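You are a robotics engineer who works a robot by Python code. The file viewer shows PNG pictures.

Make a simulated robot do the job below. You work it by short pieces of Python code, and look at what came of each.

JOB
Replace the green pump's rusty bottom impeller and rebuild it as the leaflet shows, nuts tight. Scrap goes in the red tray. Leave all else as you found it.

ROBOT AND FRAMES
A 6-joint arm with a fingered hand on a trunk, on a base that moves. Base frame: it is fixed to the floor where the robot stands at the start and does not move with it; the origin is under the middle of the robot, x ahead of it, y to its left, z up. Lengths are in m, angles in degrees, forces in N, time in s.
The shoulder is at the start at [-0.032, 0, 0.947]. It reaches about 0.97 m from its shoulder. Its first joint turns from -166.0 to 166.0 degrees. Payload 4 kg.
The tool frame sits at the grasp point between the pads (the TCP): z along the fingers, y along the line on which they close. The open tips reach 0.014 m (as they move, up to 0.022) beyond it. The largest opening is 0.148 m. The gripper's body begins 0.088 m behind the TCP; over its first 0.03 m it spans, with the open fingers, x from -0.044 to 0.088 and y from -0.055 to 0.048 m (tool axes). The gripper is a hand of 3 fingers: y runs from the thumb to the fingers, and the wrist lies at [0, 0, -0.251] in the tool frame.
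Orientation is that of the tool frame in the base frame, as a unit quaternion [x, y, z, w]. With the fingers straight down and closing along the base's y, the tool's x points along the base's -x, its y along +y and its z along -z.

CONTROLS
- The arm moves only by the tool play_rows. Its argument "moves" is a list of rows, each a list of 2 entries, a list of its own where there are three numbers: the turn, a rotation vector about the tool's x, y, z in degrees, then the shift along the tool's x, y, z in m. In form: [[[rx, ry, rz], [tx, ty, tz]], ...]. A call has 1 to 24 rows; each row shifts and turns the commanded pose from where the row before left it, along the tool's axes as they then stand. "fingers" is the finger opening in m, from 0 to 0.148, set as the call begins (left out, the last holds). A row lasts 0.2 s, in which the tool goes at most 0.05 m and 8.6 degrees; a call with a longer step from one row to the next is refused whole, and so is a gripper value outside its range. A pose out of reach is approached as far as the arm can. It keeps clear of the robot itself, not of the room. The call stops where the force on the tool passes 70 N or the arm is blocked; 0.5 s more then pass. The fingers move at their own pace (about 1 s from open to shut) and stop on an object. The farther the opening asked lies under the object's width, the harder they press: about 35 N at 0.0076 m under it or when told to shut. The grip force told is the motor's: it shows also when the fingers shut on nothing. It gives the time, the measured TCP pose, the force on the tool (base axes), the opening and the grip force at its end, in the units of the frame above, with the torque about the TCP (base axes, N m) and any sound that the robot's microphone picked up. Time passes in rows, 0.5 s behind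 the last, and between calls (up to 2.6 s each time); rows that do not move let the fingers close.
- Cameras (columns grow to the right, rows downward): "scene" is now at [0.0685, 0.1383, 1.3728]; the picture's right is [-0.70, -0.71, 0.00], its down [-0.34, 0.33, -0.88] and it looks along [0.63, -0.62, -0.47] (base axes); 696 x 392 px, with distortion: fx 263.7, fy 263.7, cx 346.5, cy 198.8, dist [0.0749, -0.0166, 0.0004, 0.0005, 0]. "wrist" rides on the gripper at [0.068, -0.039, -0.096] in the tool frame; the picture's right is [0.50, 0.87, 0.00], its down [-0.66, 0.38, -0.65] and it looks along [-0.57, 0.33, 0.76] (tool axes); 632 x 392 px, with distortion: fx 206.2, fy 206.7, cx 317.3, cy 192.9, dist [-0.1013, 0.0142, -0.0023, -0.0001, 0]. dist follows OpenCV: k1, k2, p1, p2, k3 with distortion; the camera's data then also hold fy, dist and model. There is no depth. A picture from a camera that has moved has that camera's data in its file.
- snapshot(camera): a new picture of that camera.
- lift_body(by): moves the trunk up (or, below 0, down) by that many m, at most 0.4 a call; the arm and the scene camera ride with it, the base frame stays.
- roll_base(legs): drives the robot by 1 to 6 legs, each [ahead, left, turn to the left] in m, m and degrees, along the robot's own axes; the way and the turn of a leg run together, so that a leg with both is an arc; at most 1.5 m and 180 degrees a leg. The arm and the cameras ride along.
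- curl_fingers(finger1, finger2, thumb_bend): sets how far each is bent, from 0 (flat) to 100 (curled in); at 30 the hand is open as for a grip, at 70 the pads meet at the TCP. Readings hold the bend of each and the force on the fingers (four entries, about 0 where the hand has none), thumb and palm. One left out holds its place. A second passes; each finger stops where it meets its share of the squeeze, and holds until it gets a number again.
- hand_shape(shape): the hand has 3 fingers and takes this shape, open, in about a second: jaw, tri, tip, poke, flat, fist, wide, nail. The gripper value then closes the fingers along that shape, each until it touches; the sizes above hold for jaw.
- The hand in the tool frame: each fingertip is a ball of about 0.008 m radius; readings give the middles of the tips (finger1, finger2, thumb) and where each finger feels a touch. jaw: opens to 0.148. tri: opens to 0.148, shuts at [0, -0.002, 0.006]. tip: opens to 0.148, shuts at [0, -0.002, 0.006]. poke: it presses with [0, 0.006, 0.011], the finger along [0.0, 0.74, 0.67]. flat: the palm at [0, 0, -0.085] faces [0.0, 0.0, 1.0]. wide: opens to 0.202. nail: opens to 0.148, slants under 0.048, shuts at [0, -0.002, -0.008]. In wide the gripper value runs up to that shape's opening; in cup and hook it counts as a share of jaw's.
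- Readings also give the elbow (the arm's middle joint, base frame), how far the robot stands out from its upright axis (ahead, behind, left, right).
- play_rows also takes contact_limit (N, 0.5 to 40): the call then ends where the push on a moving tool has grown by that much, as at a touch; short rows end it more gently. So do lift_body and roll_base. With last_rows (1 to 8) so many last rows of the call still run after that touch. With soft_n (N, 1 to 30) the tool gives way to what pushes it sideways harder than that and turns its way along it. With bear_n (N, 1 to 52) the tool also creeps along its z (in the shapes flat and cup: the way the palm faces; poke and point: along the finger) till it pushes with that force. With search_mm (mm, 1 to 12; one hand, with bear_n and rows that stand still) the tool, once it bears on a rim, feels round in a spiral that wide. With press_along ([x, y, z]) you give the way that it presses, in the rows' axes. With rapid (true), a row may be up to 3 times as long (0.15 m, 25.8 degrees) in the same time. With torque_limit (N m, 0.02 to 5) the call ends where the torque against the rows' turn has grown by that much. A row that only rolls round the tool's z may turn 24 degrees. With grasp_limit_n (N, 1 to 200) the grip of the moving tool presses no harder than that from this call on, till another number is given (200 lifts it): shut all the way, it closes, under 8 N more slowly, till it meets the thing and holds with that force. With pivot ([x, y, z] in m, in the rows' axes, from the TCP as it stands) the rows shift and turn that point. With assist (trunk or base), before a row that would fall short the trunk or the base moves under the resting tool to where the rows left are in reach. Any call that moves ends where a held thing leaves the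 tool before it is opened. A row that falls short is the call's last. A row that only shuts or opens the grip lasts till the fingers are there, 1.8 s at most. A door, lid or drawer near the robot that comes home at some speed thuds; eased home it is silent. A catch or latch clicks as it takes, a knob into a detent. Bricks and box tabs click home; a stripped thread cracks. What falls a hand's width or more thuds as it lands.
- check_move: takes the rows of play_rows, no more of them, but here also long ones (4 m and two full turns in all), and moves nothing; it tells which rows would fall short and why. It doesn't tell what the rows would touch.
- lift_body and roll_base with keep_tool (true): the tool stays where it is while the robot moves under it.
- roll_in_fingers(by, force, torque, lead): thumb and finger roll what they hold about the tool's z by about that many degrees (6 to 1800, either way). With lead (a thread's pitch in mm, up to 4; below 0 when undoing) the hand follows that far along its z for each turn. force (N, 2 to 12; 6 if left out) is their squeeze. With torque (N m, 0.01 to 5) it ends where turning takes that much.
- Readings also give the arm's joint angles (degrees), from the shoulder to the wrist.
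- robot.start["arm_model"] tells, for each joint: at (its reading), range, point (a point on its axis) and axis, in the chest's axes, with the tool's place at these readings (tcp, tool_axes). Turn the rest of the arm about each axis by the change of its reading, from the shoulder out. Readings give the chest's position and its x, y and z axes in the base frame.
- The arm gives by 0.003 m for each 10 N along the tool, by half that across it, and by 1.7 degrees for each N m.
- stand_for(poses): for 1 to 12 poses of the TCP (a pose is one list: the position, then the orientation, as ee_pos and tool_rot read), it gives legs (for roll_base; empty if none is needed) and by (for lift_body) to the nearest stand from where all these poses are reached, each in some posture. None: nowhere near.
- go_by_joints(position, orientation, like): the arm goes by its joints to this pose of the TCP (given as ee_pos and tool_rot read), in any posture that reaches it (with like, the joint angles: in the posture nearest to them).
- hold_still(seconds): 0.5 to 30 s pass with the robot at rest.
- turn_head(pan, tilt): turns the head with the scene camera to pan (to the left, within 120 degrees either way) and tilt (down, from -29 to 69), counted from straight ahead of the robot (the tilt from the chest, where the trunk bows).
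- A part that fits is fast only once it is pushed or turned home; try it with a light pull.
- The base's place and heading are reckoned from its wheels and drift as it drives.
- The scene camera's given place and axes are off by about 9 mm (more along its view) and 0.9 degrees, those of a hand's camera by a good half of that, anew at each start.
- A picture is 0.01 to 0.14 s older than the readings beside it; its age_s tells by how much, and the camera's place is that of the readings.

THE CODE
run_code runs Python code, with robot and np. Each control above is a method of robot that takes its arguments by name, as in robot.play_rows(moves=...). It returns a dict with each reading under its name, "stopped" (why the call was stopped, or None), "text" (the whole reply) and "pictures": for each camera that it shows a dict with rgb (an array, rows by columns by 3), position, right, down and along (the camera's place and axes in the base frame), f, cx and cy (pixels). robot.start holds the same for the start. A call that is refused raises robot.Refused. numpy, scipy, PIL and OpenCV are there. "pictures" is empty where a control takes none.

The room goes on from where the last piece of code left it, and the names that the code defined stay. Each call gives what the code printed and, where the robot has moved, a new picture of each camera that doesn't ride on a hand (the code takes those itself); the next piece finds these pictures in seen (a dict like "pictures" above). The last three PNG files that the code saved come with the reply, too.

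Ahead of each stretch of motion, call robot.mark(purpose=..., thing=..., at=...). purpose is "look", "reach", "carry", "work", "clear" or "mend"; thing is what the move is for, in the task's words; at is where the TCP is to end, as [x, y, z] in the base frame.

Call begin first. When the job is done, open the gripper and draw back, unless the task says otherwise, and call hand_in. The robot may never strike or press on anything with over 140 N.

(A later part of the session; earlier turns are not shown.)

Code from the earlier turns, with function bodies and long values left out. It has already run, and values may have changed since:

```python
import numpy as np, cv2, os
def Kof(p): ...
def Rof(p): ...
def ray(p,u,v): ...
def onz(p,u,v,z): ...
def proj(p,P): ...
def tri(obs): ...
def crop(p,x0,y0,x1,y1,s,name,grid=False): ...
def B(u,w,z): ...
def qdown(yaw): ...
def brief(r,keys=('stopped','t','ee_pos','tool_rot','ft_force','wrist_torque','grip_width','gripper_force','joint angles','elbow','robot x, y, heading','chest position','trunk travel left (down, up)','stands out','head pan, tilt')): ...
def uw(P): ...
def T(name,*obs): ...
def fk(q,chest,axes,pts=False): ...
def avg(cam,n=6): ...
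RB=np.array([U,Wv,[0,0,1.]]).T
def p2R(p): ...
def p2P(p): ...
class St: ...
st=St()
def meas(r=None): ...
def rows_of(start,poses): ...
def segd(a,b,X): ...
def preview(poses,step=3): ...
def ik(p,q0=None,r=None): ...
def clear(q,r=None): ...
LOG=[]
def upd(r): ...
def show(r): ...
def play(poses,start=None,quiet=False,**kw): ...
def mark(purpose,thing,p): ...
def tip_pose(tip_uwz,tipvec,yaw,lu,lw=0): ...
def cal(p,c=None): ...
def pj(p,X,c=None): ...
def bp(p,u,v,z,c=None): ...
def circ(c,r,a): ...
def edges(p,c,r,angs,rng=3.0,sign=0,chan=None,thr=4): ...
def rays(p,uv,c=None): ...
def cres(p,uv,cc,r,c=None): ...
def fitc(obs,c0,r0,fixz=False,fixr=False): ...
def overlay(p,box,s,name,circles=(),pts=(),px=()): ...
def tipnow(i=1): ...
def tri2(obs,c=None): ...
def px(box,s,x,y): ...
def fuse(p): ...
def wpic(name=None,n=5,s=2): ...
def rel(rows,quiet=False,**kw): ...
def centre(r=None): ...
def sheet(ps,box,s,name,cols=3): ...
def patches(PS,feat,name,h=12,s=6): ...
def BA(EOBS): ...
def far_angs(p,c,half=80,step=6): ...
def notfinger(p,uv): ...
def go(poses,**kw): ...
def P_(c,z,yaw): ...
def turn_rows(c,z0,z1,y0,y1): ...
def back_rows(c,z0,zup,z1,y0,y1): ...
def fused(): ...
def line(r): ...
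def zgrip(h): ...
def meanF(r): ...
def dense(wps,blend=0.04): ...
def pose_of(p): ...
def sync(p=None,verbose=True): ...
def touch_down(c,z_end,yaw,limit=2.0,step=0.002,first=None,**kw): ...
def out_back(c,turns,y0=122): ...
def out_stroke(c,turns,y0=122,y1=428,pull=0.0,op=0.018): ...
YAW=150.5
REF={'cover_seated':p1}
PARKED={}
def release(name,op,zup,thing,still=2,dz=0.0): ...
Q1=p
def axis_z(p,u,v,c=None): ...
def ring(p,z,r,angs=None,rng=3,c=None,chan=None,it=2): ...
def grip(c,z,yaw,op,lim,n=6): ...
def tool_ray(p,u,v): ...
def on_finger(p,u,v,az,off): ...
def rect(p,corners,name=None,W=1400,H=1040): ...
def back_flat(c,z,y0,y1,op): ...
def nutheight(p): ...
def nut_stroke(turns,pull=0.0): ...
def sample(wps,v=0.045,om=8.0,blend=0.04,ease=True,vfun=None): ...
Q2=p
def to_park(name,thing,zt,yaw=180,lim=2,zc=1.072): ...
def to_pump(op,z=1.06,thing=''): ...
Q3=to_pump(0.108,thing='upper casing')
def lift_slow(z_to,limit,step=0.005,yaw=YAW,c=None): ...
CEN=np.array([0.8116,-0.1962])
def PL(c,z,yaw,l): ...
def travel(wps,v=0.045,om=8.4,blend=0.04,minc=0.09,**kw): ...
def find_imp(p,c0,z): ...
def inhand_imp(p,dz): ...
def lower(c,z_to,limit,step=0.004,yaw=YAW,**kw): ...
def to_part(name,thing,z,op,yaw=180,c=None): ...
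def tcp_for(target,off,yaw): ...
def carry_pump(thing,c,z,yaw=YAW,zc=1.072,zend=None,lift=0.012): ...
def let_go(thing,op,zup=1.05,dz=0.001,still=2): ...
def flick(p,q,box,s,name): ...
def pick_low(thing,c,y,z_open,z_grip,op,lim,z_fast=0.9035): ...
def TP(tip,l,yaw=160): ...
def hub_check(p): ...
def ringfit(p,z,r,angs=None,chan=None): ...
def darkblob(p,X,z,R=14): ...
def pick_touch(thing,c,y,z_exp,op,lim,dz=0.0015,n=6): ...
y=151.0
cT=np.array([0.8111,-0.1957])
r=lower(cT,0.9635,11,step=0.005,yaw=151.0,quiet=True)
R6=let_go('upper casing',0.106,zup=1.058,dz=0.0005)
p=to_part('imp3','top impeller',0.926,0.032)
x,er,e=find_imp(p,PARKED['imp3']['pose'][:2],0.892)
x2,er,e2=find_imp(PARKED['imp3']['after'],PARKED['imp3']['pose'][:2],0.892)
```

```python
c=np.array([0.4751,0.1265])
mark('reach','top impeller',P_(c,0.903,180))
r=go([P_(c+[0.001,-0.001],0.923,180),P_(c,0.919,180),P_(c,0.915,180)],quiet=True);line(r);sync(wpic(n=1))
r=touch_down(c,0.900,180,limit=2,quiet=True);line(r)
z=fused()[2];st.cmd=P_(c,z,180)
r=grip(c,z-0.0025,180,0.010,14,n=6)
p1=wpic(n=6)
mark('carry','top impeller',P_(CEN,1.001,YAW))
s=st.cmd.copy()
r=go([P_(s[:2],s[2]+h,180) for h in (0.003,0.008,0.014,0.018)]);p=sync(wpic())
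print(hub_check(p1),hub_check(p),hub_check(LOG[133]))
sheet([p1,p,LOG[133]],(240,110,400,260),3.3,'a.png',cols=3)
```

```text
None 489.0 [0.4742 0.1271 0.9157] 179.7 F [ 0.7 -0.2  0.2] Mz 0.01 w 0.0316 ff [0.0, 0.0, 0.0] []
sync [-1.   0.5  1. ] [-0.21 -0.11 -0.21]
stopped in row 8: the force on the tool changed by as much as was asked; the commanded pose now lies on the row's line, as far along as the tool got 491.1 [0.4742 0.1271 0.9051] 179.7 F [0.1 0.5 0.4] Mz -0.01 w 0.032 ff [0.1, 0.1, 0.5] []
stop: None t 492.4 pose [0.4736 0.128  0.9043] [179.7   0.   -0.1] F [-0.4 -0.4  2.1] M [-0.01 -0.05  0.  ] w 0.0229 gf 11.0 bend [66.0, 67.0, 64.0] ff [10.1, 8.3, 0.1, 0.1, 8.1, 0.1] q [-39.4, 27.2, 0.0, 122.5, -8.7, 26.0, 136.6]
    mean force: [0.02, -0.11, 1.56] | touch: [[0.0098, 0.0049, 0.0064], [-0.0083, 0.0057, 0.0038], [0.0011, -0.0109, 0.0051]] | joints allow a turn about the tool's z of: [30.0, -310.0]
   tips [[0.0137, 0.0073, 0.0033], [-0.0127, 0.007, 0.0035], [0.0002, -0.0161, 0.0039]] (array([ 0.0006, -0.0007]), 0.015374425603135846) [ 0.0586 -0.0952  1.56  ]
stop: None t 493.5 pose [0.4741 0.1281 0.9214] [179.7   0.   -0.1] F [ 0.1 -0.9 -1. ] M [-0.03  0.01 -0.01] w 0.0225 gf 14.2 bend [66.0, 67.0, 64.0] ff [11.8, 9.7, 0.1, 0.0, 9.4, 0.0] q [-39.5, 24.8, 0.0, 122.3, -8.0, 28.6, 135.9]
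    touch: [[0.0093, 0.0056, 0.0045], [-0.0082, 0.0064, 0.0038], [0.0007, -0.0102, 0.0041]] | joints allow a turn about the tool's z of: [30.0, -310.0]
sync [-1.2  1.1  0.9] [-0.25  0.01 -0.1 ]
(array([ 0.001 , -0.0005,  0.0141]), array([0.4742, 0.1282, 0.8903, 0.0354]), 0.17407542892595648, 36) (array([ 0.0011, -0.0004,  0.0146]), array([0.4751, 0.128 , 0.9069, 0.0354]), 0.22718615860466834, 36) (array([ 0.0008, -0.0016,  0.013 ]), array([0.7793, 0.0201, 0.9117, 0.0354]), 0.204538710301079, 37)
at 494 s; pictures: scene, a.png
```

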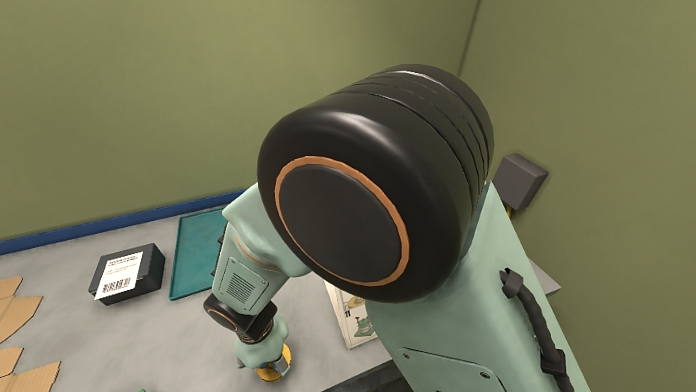

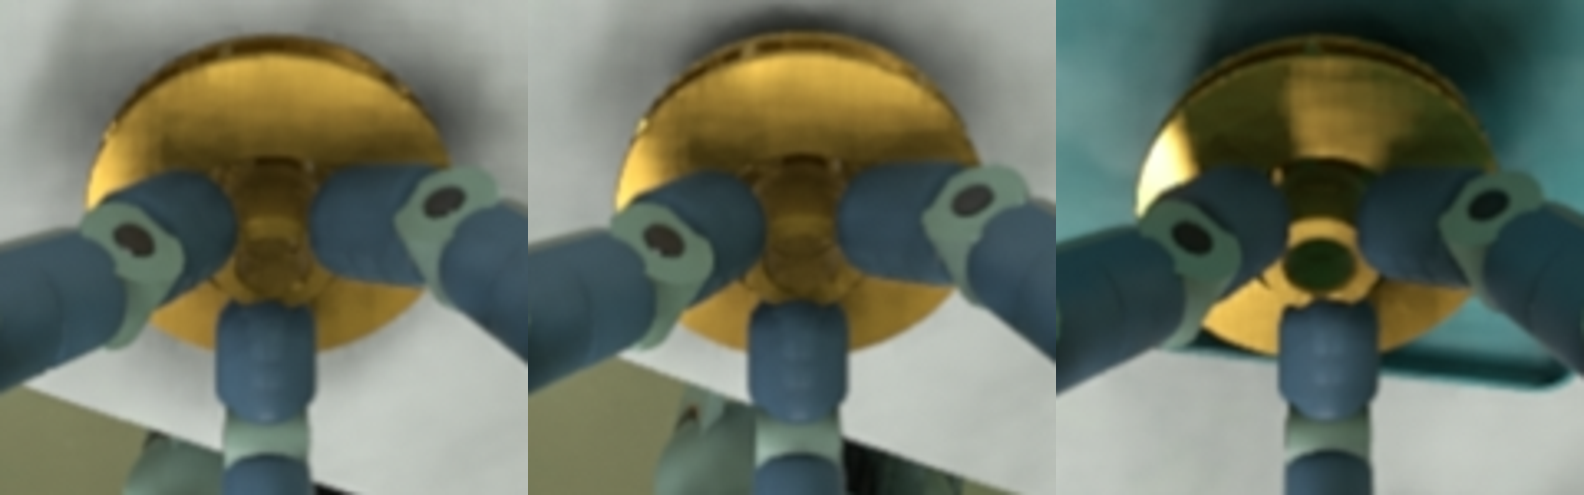

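```python
cT=np.array([0.8112,-0.1957])
s=st.cmd
r=travel([P_(s[:2]+[0.005,0],0.955,180),P_((0.74,0.115),0.985,168),P_((0.795,-0.02),1.075,156),P_(cT,1.075,YAW),P_(cT,1.044,YAW)],v=0.038,blend=[0.02,0.08,0.05,0.02],quiet=True);line(r)
p=sync(wpic(n=8));print(np.round(st.cmd,4),hub_check(p),centre())
pm=[q for q in LOG if q['r']['t']==445.7][0]
sheet([p,LOG[134]],(240,100,400,250),5,'a.png',cols=2)
```

```text
None 497.8 [ 0.8116 -0.1955  1.0436] 150.7 F [-0.7  0.2 -2. ] Mz -0.02 w 0.022 ff [12.3, 9.9, 8.9] []
sync [ 0.7  0.  -0.2] [0.26 0.13 0.13]
[  0.8119  -0.1957   1.0438 150.7643   0.1321   0.1312] (array([ 0.0022, -0.0002,  0.0144]), array([ 0.8139, -0.1965,  1.0294,  0.0354]), 0.22099556341084042, 35) (array([0.0012, 0.0006]), 0.015529151973453188)
at 498 s; pictures: scene, a.png
```

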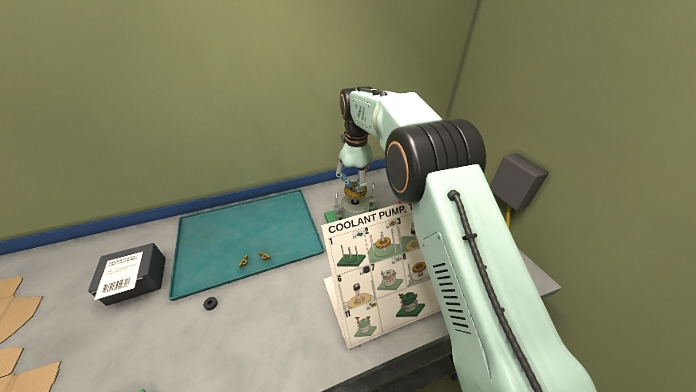

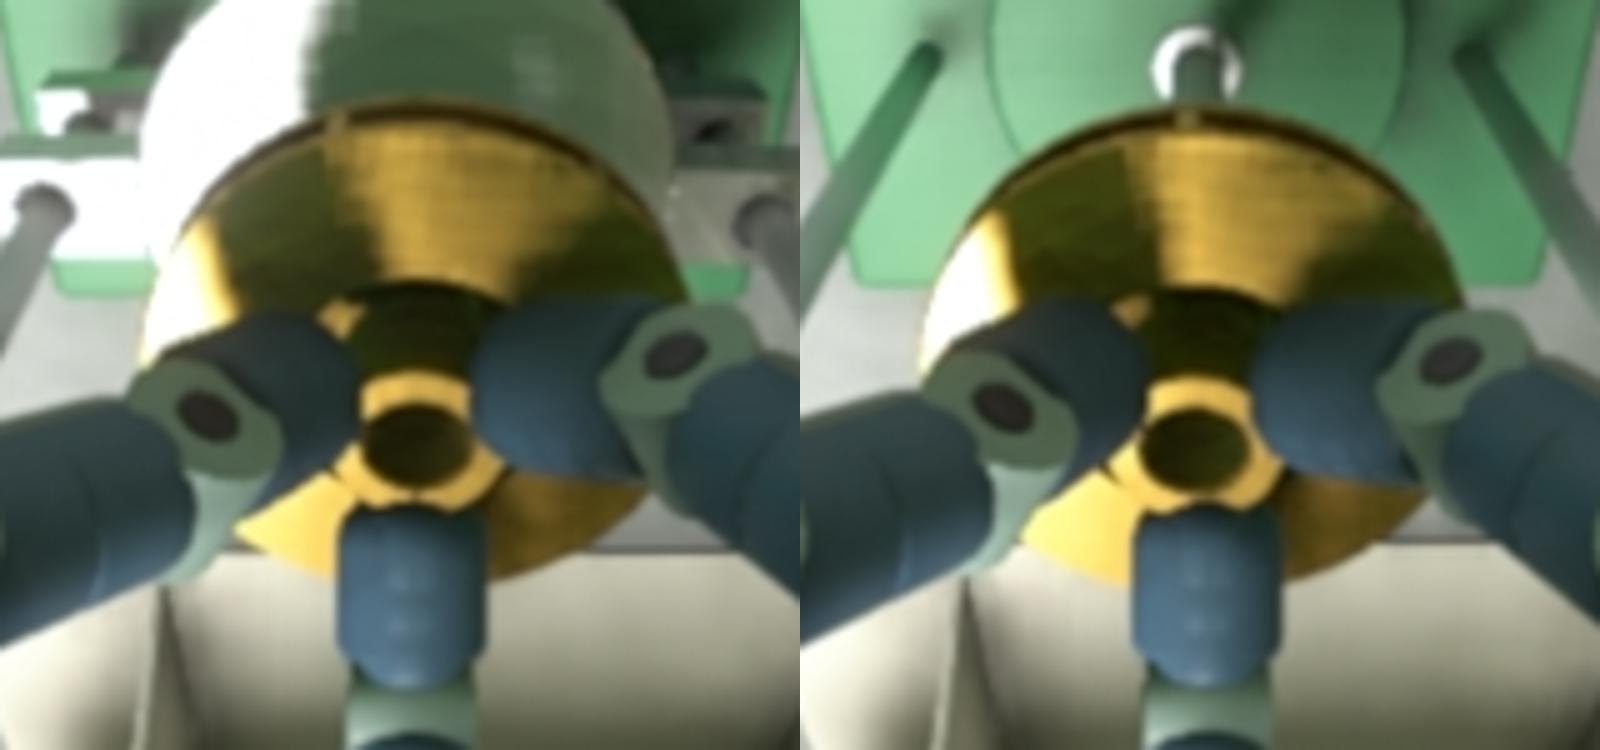

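```python
cT=np.array([0.8108,-0.1958])
r=go([P_(cT,1.041,YAW)]+[P_(cT,z,YAW) for z in np.arange(1.037,0.9965,-0.004)],contact_limit=6);
p=wpic();print(np.round(pose_of(p),4),hub_check(p))
sheet([p,LOG[136]],(240,100,400,250),5,'a.png',cols=2)
```

```text
stop: stopped in row 12: the force on the tool changed by as much as was asked; the commanded pose now lies on the row's line, as far along as the tool got t 501.2 pose [ 0.8107 -0.1942  0.9995] [150.7   0.2   0.1] F [-0.8  0.3  1. ] M [ 0.01 -0.02 -0.02] w 0.0217 gf 14.2 bend [66.0, 67.0, 65.0] ff [13.4, 11.3, 0.1, 0.0, 9.6, 0.0] q [5.1, 48.7, 0.0, 56.1, 0.7, 69.1, 113.2]
    touch: [[0.0101, 0.006, 0.0041], [-0.0077, 0.0075, 0.0039], [0.0013, -0.0098, 0.0046]] | joints allow a turn about the tool's z of: [50.0, -280.0] | stopped in row 12: the force on the tool changed by as much as was asked; the commanded pose now lies on the row's line, as far along as the tool got
[  0.8107  -0.1947   1.0003 150.7629   0.2089   0.0992] (array([0.0017, 0.0003, 0.015 ]), array([ 0.8122, -0.1957,  0.9852,  0.0354]), 0.2983266124765849, 34)
at 501 s; pictures: scene, a.png
```

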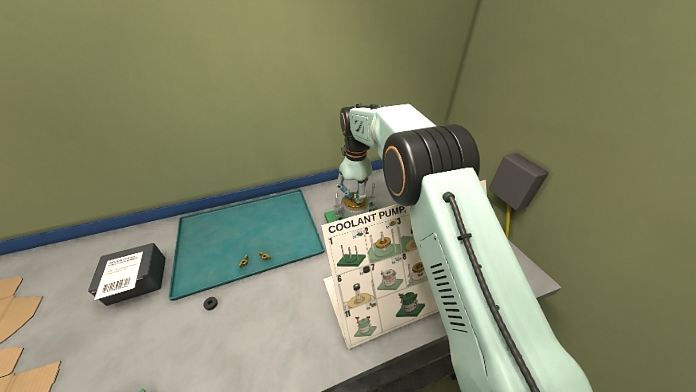

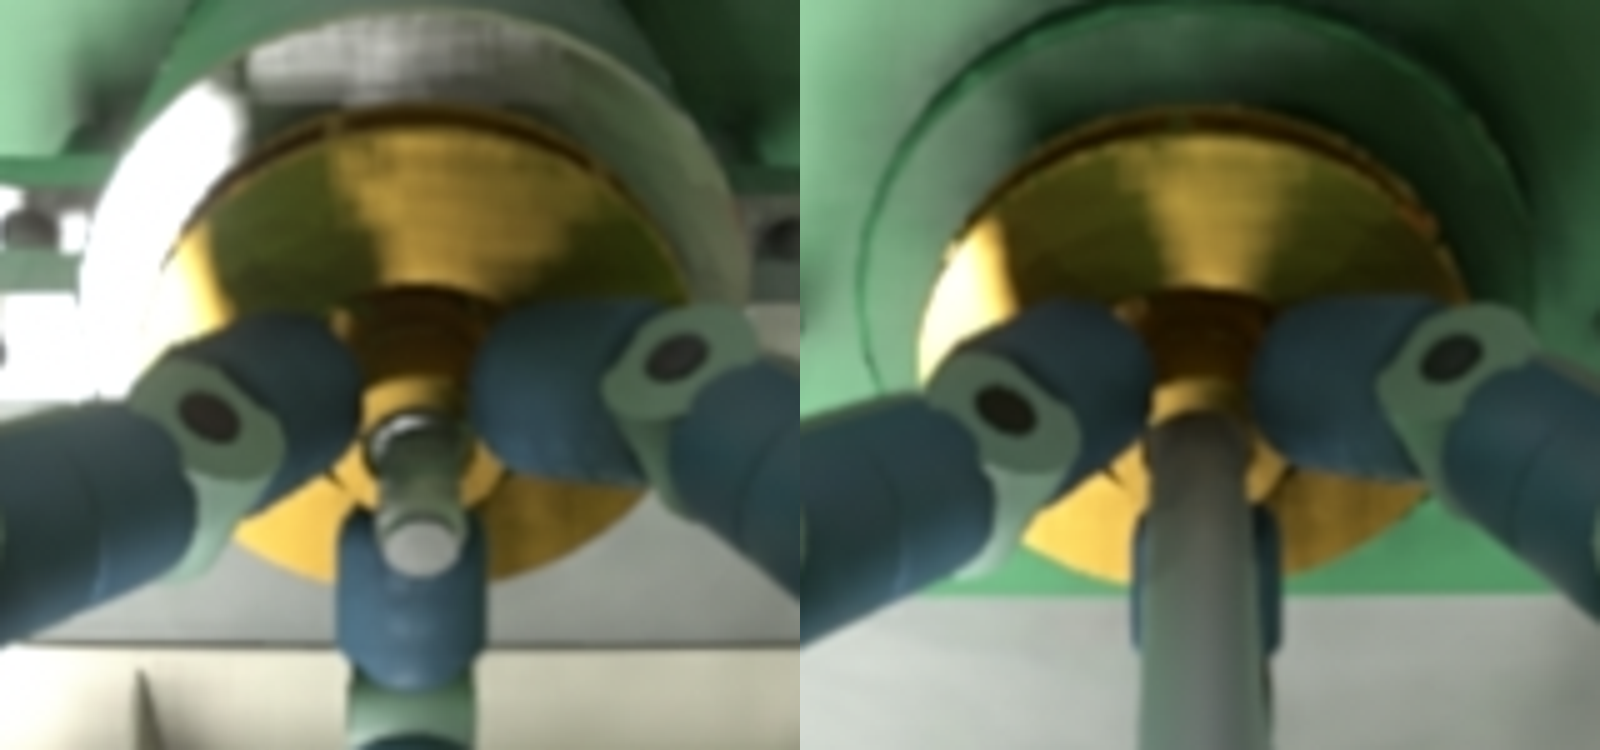

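```python
R7=let_go('top impeller',0.038,zup=1.053,dz=0.0005)
c=PARKED['nut']['pose'][:2];yN=300
mark('reach','shaft nut',P_(c,0.93,yN))
s=st.cmd
r=travel([P_(s[:2]+[0,0.015],1.072,s[3]+8),P_((0.77,0.07),1.072,s[3]+0.5*(yN-s[3])),P_(c,1.0,yN-12),P_(c,0.93,yN)],blend=[0.012,0.13,0.04],fingers=0.046,quiet=True);line(r)
p=sync(wpic(n=8))
sheet([R7,Q2],(220,30,420,210),4,'a.png',cols=2)
overlay(p,(220,70,420,230),5,'b.png',circles=[(np.r_[c,0.892],0.0145)])
print(np.round(st.cmd,4))
```

```text
None 502.6 [ 0.8112 -0.194   1.0514] 150.9 F [ 0.6 -0.5 -0.3] Mz 0.01 w 0.0378 ff [0.1, 0.1, 0.0] []
sync [ 0.2  0.9 -1.6] [ 0.07 -0.35 -0.2 ]
None 507.1 [0.6759 0.2596 0.9308] 299.8 F [-0.8 -0.1  0.4] Mz 0.0 w 0.0463 ff [0.0, 0.0, 0.1] []
sync [4.4 0.2 1.1] [-0.27  0.12 -0.06]
[  0.6762   0.2599   0.9311 299.7264   0.1224  -0.0617]
at 507 s; pictures: scene, a.png, b.png
```

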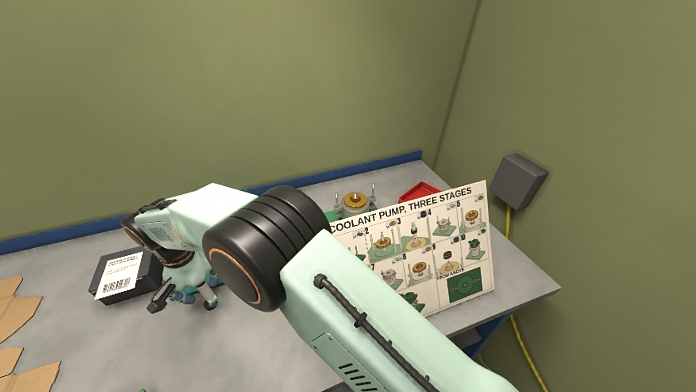

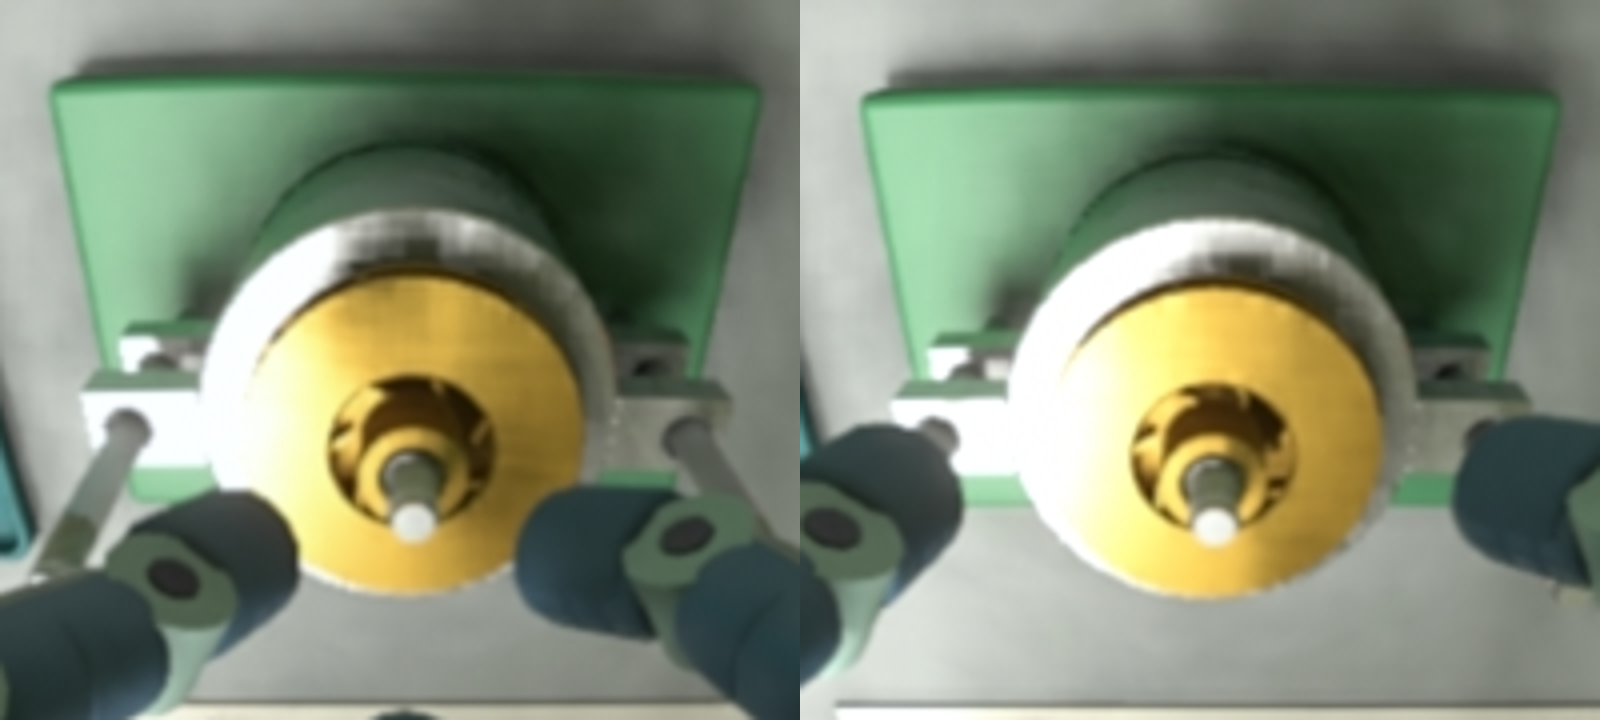

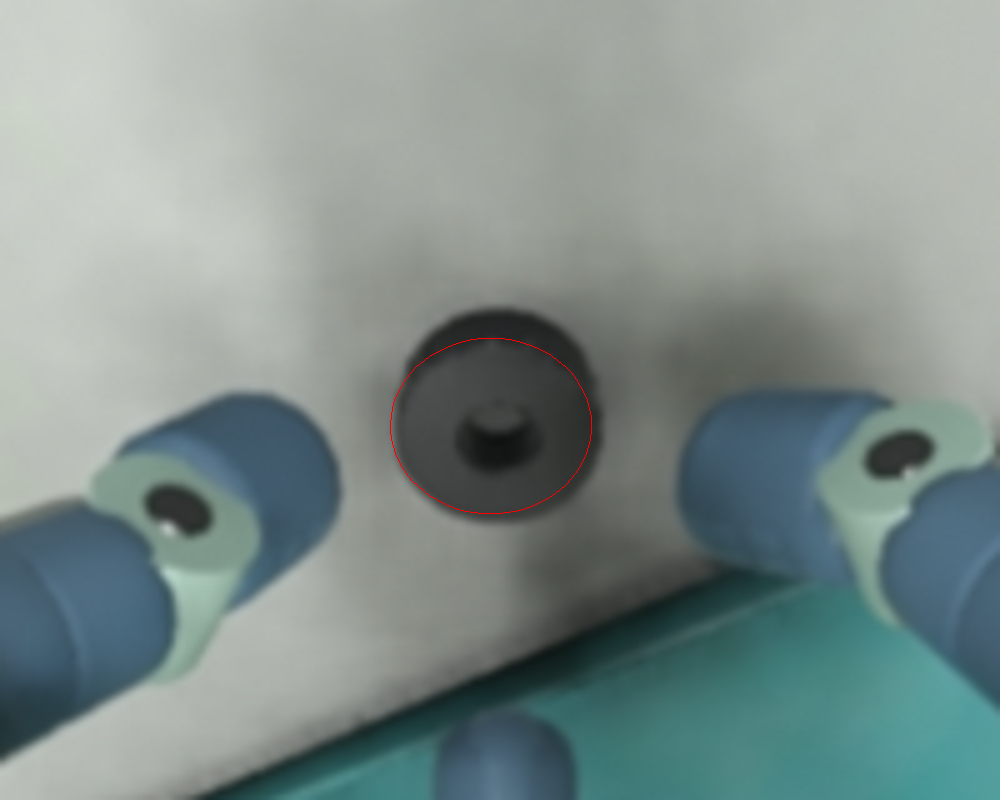

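```python
box=(220,70)
print('hole',bp(p,*px(box,5,499,438),0.8925))
e=edges(p,np.r_[c,0.8925]+[0,0.001,0],0.0148,np.arange(0,360,8),3);x,er=fitc([(p,e)],np.r_[c,0.8925],0.0148,fixz=True);print(x,er)
for q in [(300,765),(500,665),(700,580)]: print(bp(p,*px(box,5,*q),0.882))
for q in [(330,790),(600,660),(780,590)]: print(bp(p,*px(box,5,*q),0.892))
print(np.round(p['P']+np.array(st.r['fingertips'])@p['Rt'].T,4))
print(REF['nut_up']['r']['text'])
sheet([REF['sl3_seated'],REF['nut_up'],Q1],(240,90,400,260),3.3,'a.png',cols=3)
for q in LOG:
    if 170<q['r']['t']<216: print(q['r']['t'],np.round(pose_of(q),4),q['r']['grip_width'],q['r']['gripper_force'],np.round(RB.T@np.array(q['r']['ft_force']),1),q['r']['wrist_torque'])
```

```text
hole [0.6731 0.2603 0.8925]
[0.6729 0.2602 0.8925 0.0152] 0.1400815255084495
[0.725  0.1835 0.882 ]
[0.7209 0.2332 0.882 ]
[0.7207 0.2735 0.882 ]
[0.7253 0.1923 0.892 ]
[0.7203 0.2534 0.892 ]
[0.721  0.2859 0.892 ]
[[0.6749 0.2909 0.9253]
 [0.7026 0.2436 0.9253]
 [0.649  0.2442 0.9251]]
t: 211.8
ee_pos: [0.6842, -0.4777, 1.0398]
tool_rot: [0.663, 0.749, -0.001, 0.0]
ft_force: [0.7, -0.1, -0.5]
wrist_torque: [-0.03, 0.02, 0.04]
grip_width: 0.0262
gripper_force: 12.3
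shape: jaw
bend: [64.0, 64.0, 63.0]
finger forces: [10.2, 9.5, 0.0, 0.0, 10.7, 0.0]
fingertips: [[0.0178, 0.01, 0.0051], [-0.0164, 0.0105, 0.0048], [0.0001, -0.0197, 0.0051]]
touch: [[0.0135, 0.0072, 0.005], [-0.0128, 0.0069, 0.0047], [0.0003, -0.0136, 0.005]]
joint angles: [5.2, 47.0, 0.0, 52.8, 0.5, 74.3, -34.1]
elbow: [0.3814, -0.3197, 1.3472]
joints allow a turn about the tool's z of: [200.0, -130.0]
trunk travel left (down, up): [-0.298, 0.019]
robot x, y, heading: [0.1099, -0.18, -21.8]
stands out: [0.704, 0.26, 0.357, 0.26]
chest position: [0.065, -0.1639, 1.1546]
chest axes: [[0.9227, -0.3717, -0.1021], [0.3737, 0.9276, 0.0], [0.0947, -0.0382, 0.9948]]
head pan, tilt: [-19.9, 42.1]
171.5 [  0.8128  -0.1971   1.0107 150.3861  -0.3036   0.0598] 0.0297 10.3 [ 2.5 -0.7  0.7] [-0.03, -0.06, 0.0]
172.6 [  0.813   -0.197    1.0113 150.4349  -0.2681   0.0203] 0.0293 13.6 [ 1.2 -1.5  0.7] [0.0, 0.0, 0.03]
174.3 [  0.8121  -0.1964   1.0116 175.8201   0.0313  -0.1215] 0.0283 24.6 [ 3.5 -1.8 -1.5] [0.01, -0.07, -0.02]
182.5 [ 0.811  -0.195   1.014  97.9622  0.2043  0.1352] 0.0377 0.1 [-0.9 -0.2  0.5] [0.01, 0.01, 0.01]
190.8 [ 0.8116 -0.1947  1.0133 97.7955 -0.1681 -0.2461] 0.0353 0.1 [0.3 0.  0.8] [-0.01, -0.03, 0.01]
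199.4 [ 0.8109 -0.1972  1.0133 98.2654 -0.0098  0.1324] 0.0379 0.0 [-0.6 -0.2  0.7] [0.01, -0.01, 0.01]
203.7 [  0.813   -0.1951   1.0141 430.9733  -0.0617   0.1596] 0.0278 11.5 [-1.3  0.3 -5.3] [-0.03, 0.02, 0.04]
207.3 [ 0.8131 -0.1958  1.0143 97.7508  0.0176  0.1417] 0.037 0.1 [ 0.1  0.1 -0.1] [0.02, 0.01, 0.01]
210.4 [  0.812   -0.1957   1.0194 298.2307   0.0417  -0.1412] 0.0262 12.4 [ 0.8 -0.3 -0.7] [-0.01, 0.02, 0.02]
211.8 [  0.8122  -0.1963   1.0401 298.1654   0.0219  -0.0991] 0.0262 12.3 [ 0.7  0.2 -0.5] [-0.03, 0.02, 0.04]
215.6 [  0.6705   0.2593   0.9123 229.9379   0.0139  -0.1272] 0.0263 12.2 [0.6 0.2 0. ] [0.05, -0.01, 0.01]
at 507 s; pictures: a.png
```

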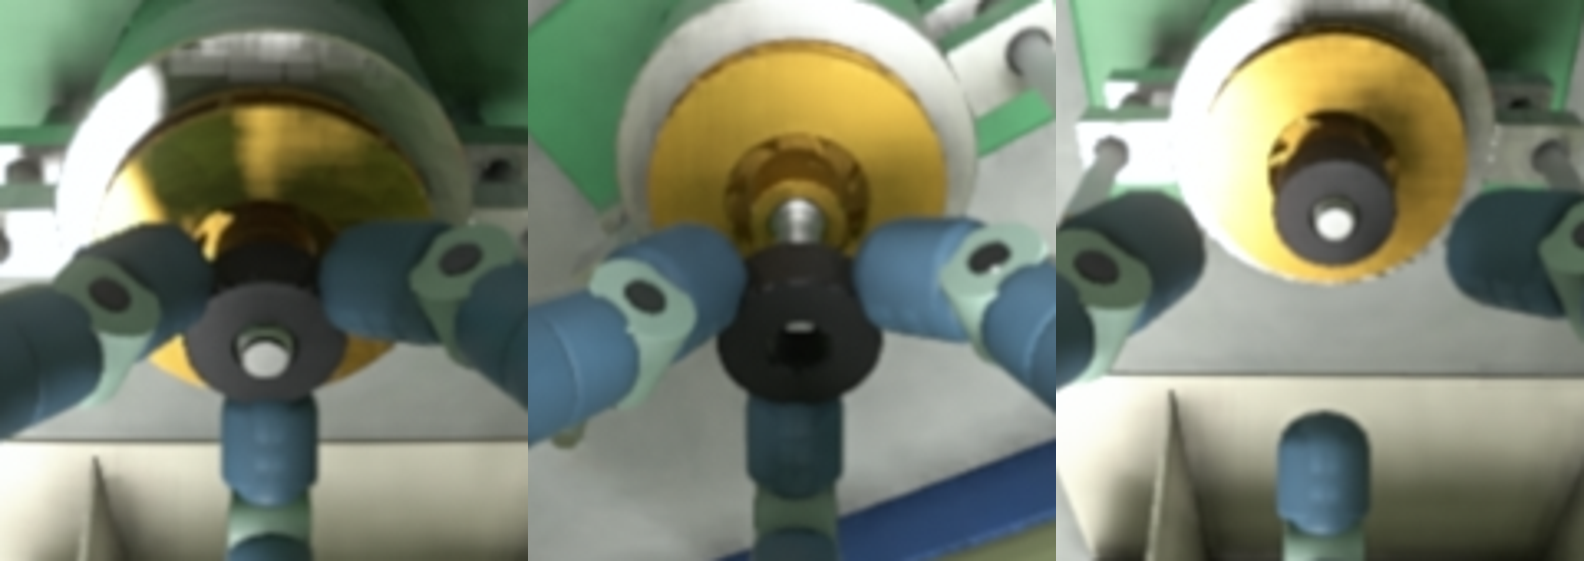

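```python
p2=pick_touch('shaft nut',np.array([0.6729,0.2602]),300,0.8955,0.021,12,dz=0.0018,n=6)
sheet([p2,REF['nut_up']],(260,130,380,240),6,'a.png',cols=2)
print(np.round(pose_of(p2),4))
```

```text
None 508.3 [0.6709 0.2599 0.9022] 299.7 F [-0.3 -0.2 -0.4] Mz -0.01 w 0.0463 ff [0.1, 0.0, 0.0] []
sync [-1.1  0.5 -0.3] [-0.33  0.13 -0.06]
stopped in row 5: the force on the tool changed by as much as was asked; the commanded pose now lies on the row's line, as far along as the tool got 509.9 [0.6729 0.2589 0.895 ] 300.2 F [ 0.4 -0.4  0.8] Mz -0.02 w 0.0466 ff [0.2, 0.0, 0.2] []
stop: None t 511.1 pose [0.6725 0.2601 0.8944] [300.2   0.1   0.1] F [-0.2 -0.7 -0.1] M [ 0.03  0.   -0.02] w 0.0298 gf 12.2 bend [63.0, 64.0, 62.0] ff [9.6, 8.2, 0.0, 0.1, 8.9, 0.0] q [-37.4, 55.3, 0.0, 63.7, -4.3, 56.3, 8.9]
    mean force: [0.03, 0.08, 0.92] | touch: [[0.014, 0.0074, 0.0045], [-0.0121, 0.0085, 0.0057], [-0.0008, -0.0148, 0.0049]] | joints allow a turn about the tool's z of: [160.0, -180.0]
   tips [[0.0181, 0.0102, 0.0046], [-0.0176, 0.0101, 0.0055], [0.0005, -0.0199, 0.0056]] (array([0.0003, 0.0004]), 0.020326988022096624) [-0.0011  0.0854  0.92  ]
[  0.6739   0.2598   0.8951 300.1589   0.128    0.0342]
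at 511 s; pictures: scene, a.png
```

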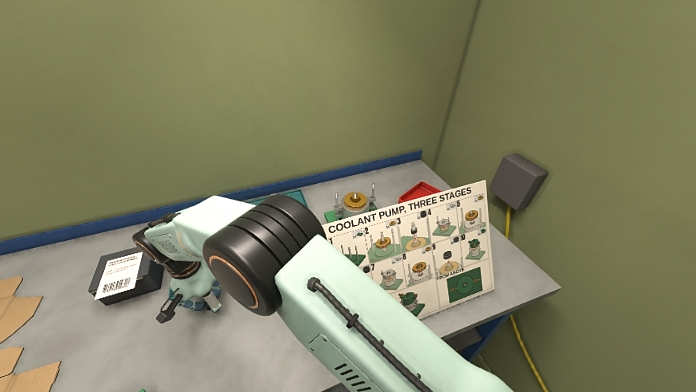

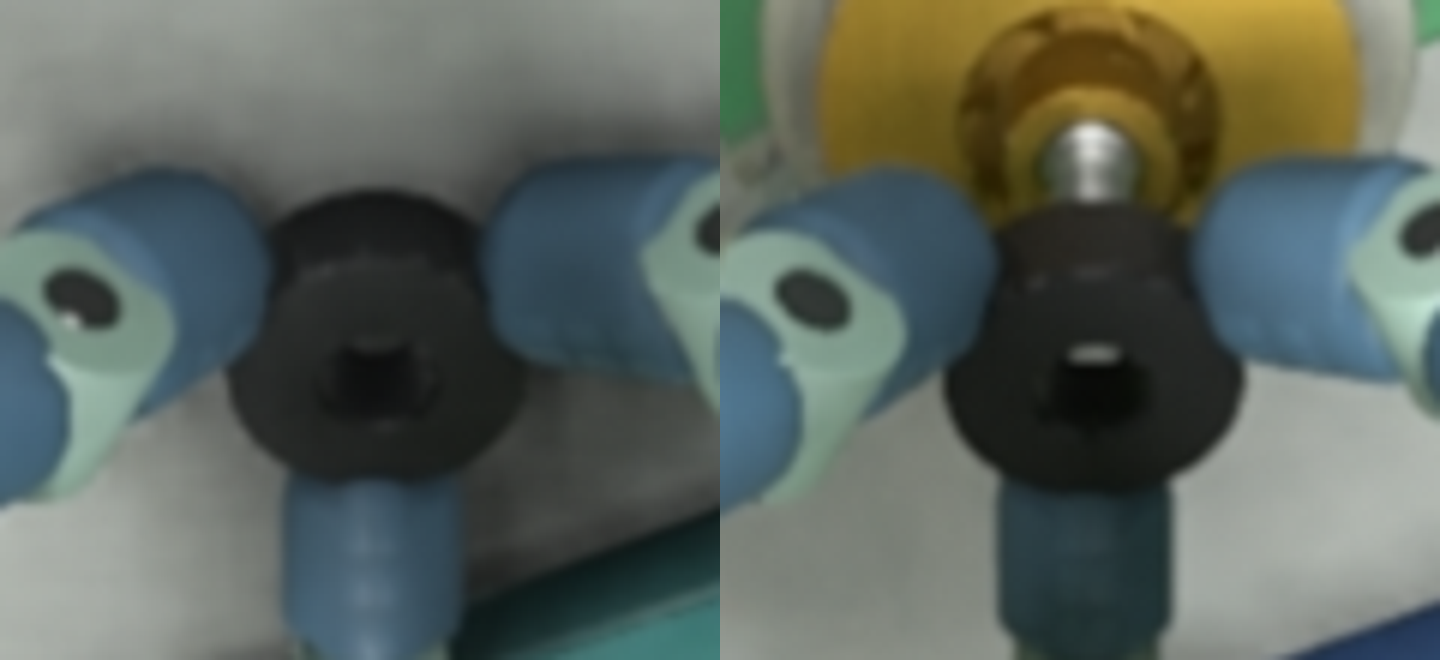

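```python
cT=np.array([0.8119,-0.1959]);s=st.cmd.copy()
mark('carry','shaft nut',P_(cT,1.017,431))
r=travel([P_(s[:2],s[2]+0.035,s[3]),P_(s[:2]+[0.02,-0.03],0.99,s[3]+15),P_((0.77,0.07),1.07,365),P_(cT,1.07,425),P_(cT,1.033,431)],v=0.04,blend=[0.012,0.04,0.12,0.015],quiet=True);line(r)
p=sync(wpic(n=10));print(np.round(st.cmd,4),centre(),st.r['joint angles'])
overlay(p,(250,90,390,240),7,'a.png',circles=[(np.r_[CEN,0.9967],0.0105),(np.r_[CEN,0.9867],0.0354),(np.r_[CEN,0.9956],0.006)])
crop(p,250,90,390,240,7,'b.png')
```

```text
None 515.4 [ 0.8154 -0.1974  1.0306] 431.3 F [ 0.1  0.3 -0.8] Mz 0.0 w 0.0294 ff [9.6, 8.4, 9.4] []
sync [ 3.4 -0.9 -1.9] [ 0.32 -0.09  0.25]
[  0.8153  -0.1968   1.0311 431.3211  -0.0881   0.2518] (array([0.0009, 0.    ]), 0.0199199219896713) [5.3, 48.5, 0.0, 51.3, 0.8, 74.5, -167.5]
at 515 s; pictures: scene, a.png, b.png
```

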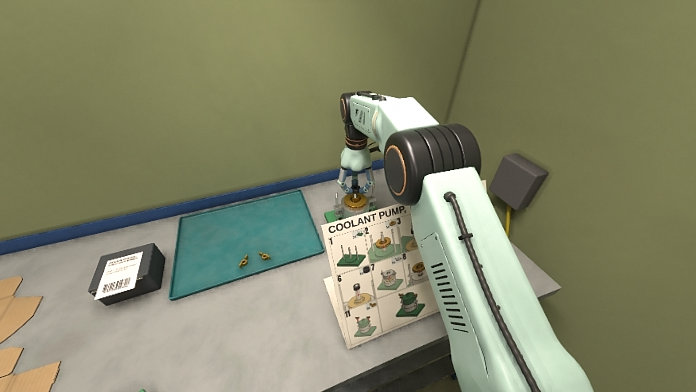

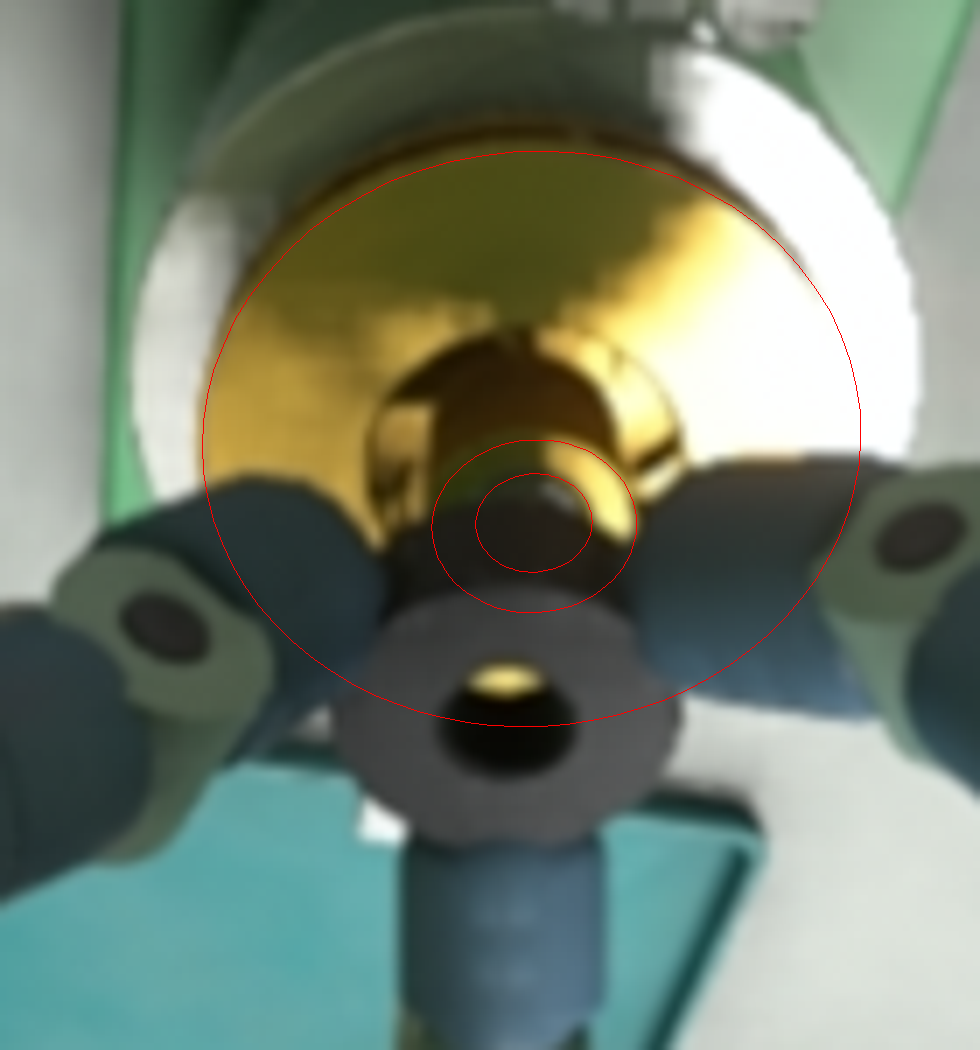

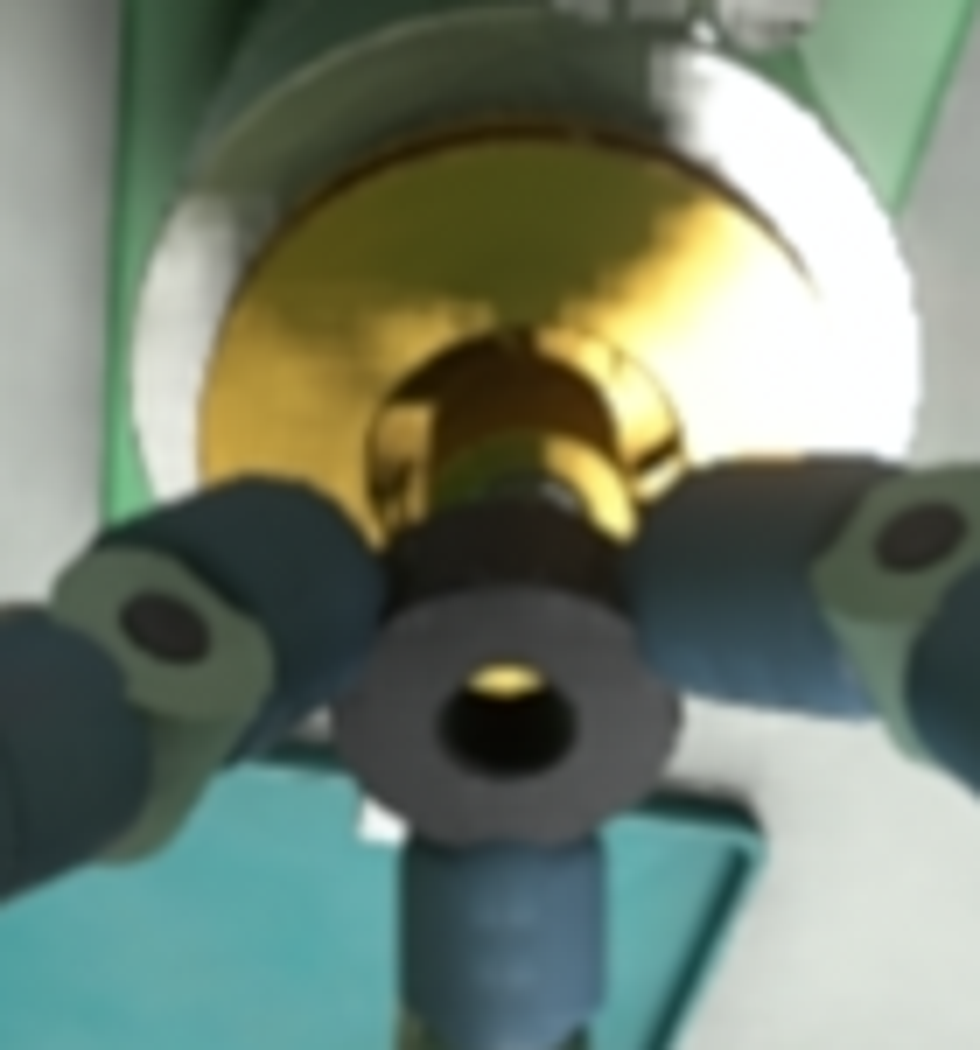

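```python
box=(250,90)
def fit_pts(p,pts,c0,r,box,s,**kw):
    e=np.array([px(box,s,*q) for q in pts]);return fitc([(p,e)],np.array(c0),r,**kw)
print('nut top',fit_pts(p,[(331,715),(684,715),(508,587),(400,620),(370,800),(648,795),(610,615)],np.r_[p['P'][:2],1.029],0.0152,box,7,fixr=True))
for z in (1.027,1.028,1.029,1.030): print(z,np.round(bp(p,*px(box,7,508,722),z),4))
print('rim',fit_pts(p,[(197,440),(225,310),(300,212),(400,160),(530,143),(650,160),(750,215),(810,280)],np.r_[CEN,0.9867],0.0354,box,7,fixr=True,fixz=True))
print('hub',fit_pts(p,[(432,500),(470,450),(530,432),(590,450),(633,505)],np.r_[CEN,0.9967],0.0105,box,7,fixr=True,fixz=True))
# same measure in the old picture with the nut on the shaft
q=[q for q in LOG if q['r']['t']==203.7][0];print(np.round(pose_of(q),4))
sheet([p,q],(250,110,390,240),5.5,'a.png',cols=2)
```

```text
nut top (array([ 0.8145, -0.1943,  1.0263,  0.0152]), 0.17129280454515788)
1.027 [ 0.8148 -0.1958  1.027 ]
1.028 [ 0.815  -0.1966  1.028 ]
1.029 [ 0.8152 -0.1975  1.029 ]
1.03 [ 0.8154 -0.1983  1.03  ]
rim (array([ 0.8127, -0.1971,  0.9867,  0.0354]), 0.1321271611866258)
hub (array([ 0.8121, -0.1969,  0.9967,  0.0105]), 0.06967266823189669)
[  0.813   -0.1951   1.0141 430.9733  -0.0617   0.1596]
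at 515 s; pictures: a.png
```

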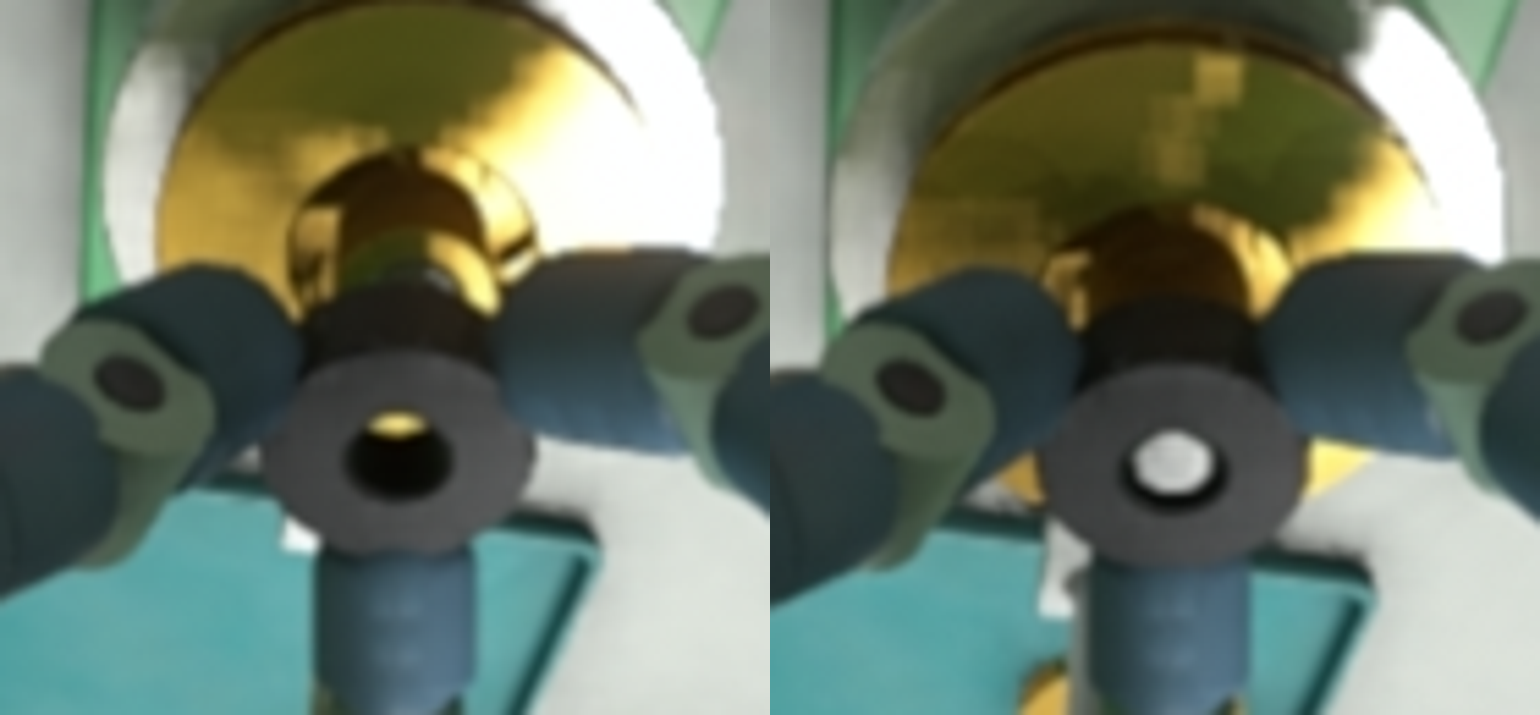

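```python
cT=np.array([0.8124,-0.1967])
r=go([P_(cT+[0.001,0],1.031,431),P_(cT,1.030,431)]+[P_(cT,z,431) for z in np.arange(1.028,1.0115,-0.002)],contact_limit=3);
p=wpic(n=8);print(np.round(pose_of(p),4),centre())
sheet([p,q],(250,110,390,240),5.5,'a.png',cols=2)
```

```text
stop: stopped in row 11: the force on the tool changed by as much as was asked; the commanded pose now lies on the row's line, as far along as the tool got t 518.2 pose [ 0.8115 -0.1955  1.0155] [430.7   0.2   0.2] F [-0.4  1.   1.4] M [-0.01 -0.03  0.  ] w 0.0293 gf 12.2 bend [64.0, 64.0, 62.0] ff [9.4, 8.8, 0.0, 0.0, 9.9, 0.0] q [5.2, 48.1, 0.0, 54.6, 0.8, 71.4, -166.9]
    touch: [[0.0127, 0.0057, 0.0055], [-0.0114, 0.0078, 0.0043], [-0.0014, -0.0153, 0.0049]] | joints allow a turn about the tool's z of: [340.0, 0.0] | stopped in row 11: the force on the tool changed by as much as was asked; the commanded pose now lies on the row's line, as far along as the tool got
[  0.8111  -0.1947   1.0162 430.7736   0.1378   0.2333] (array([0.0002, 0.0002]), 0.020107075438326162)
at 518 s; pictures: scene, a.png
```

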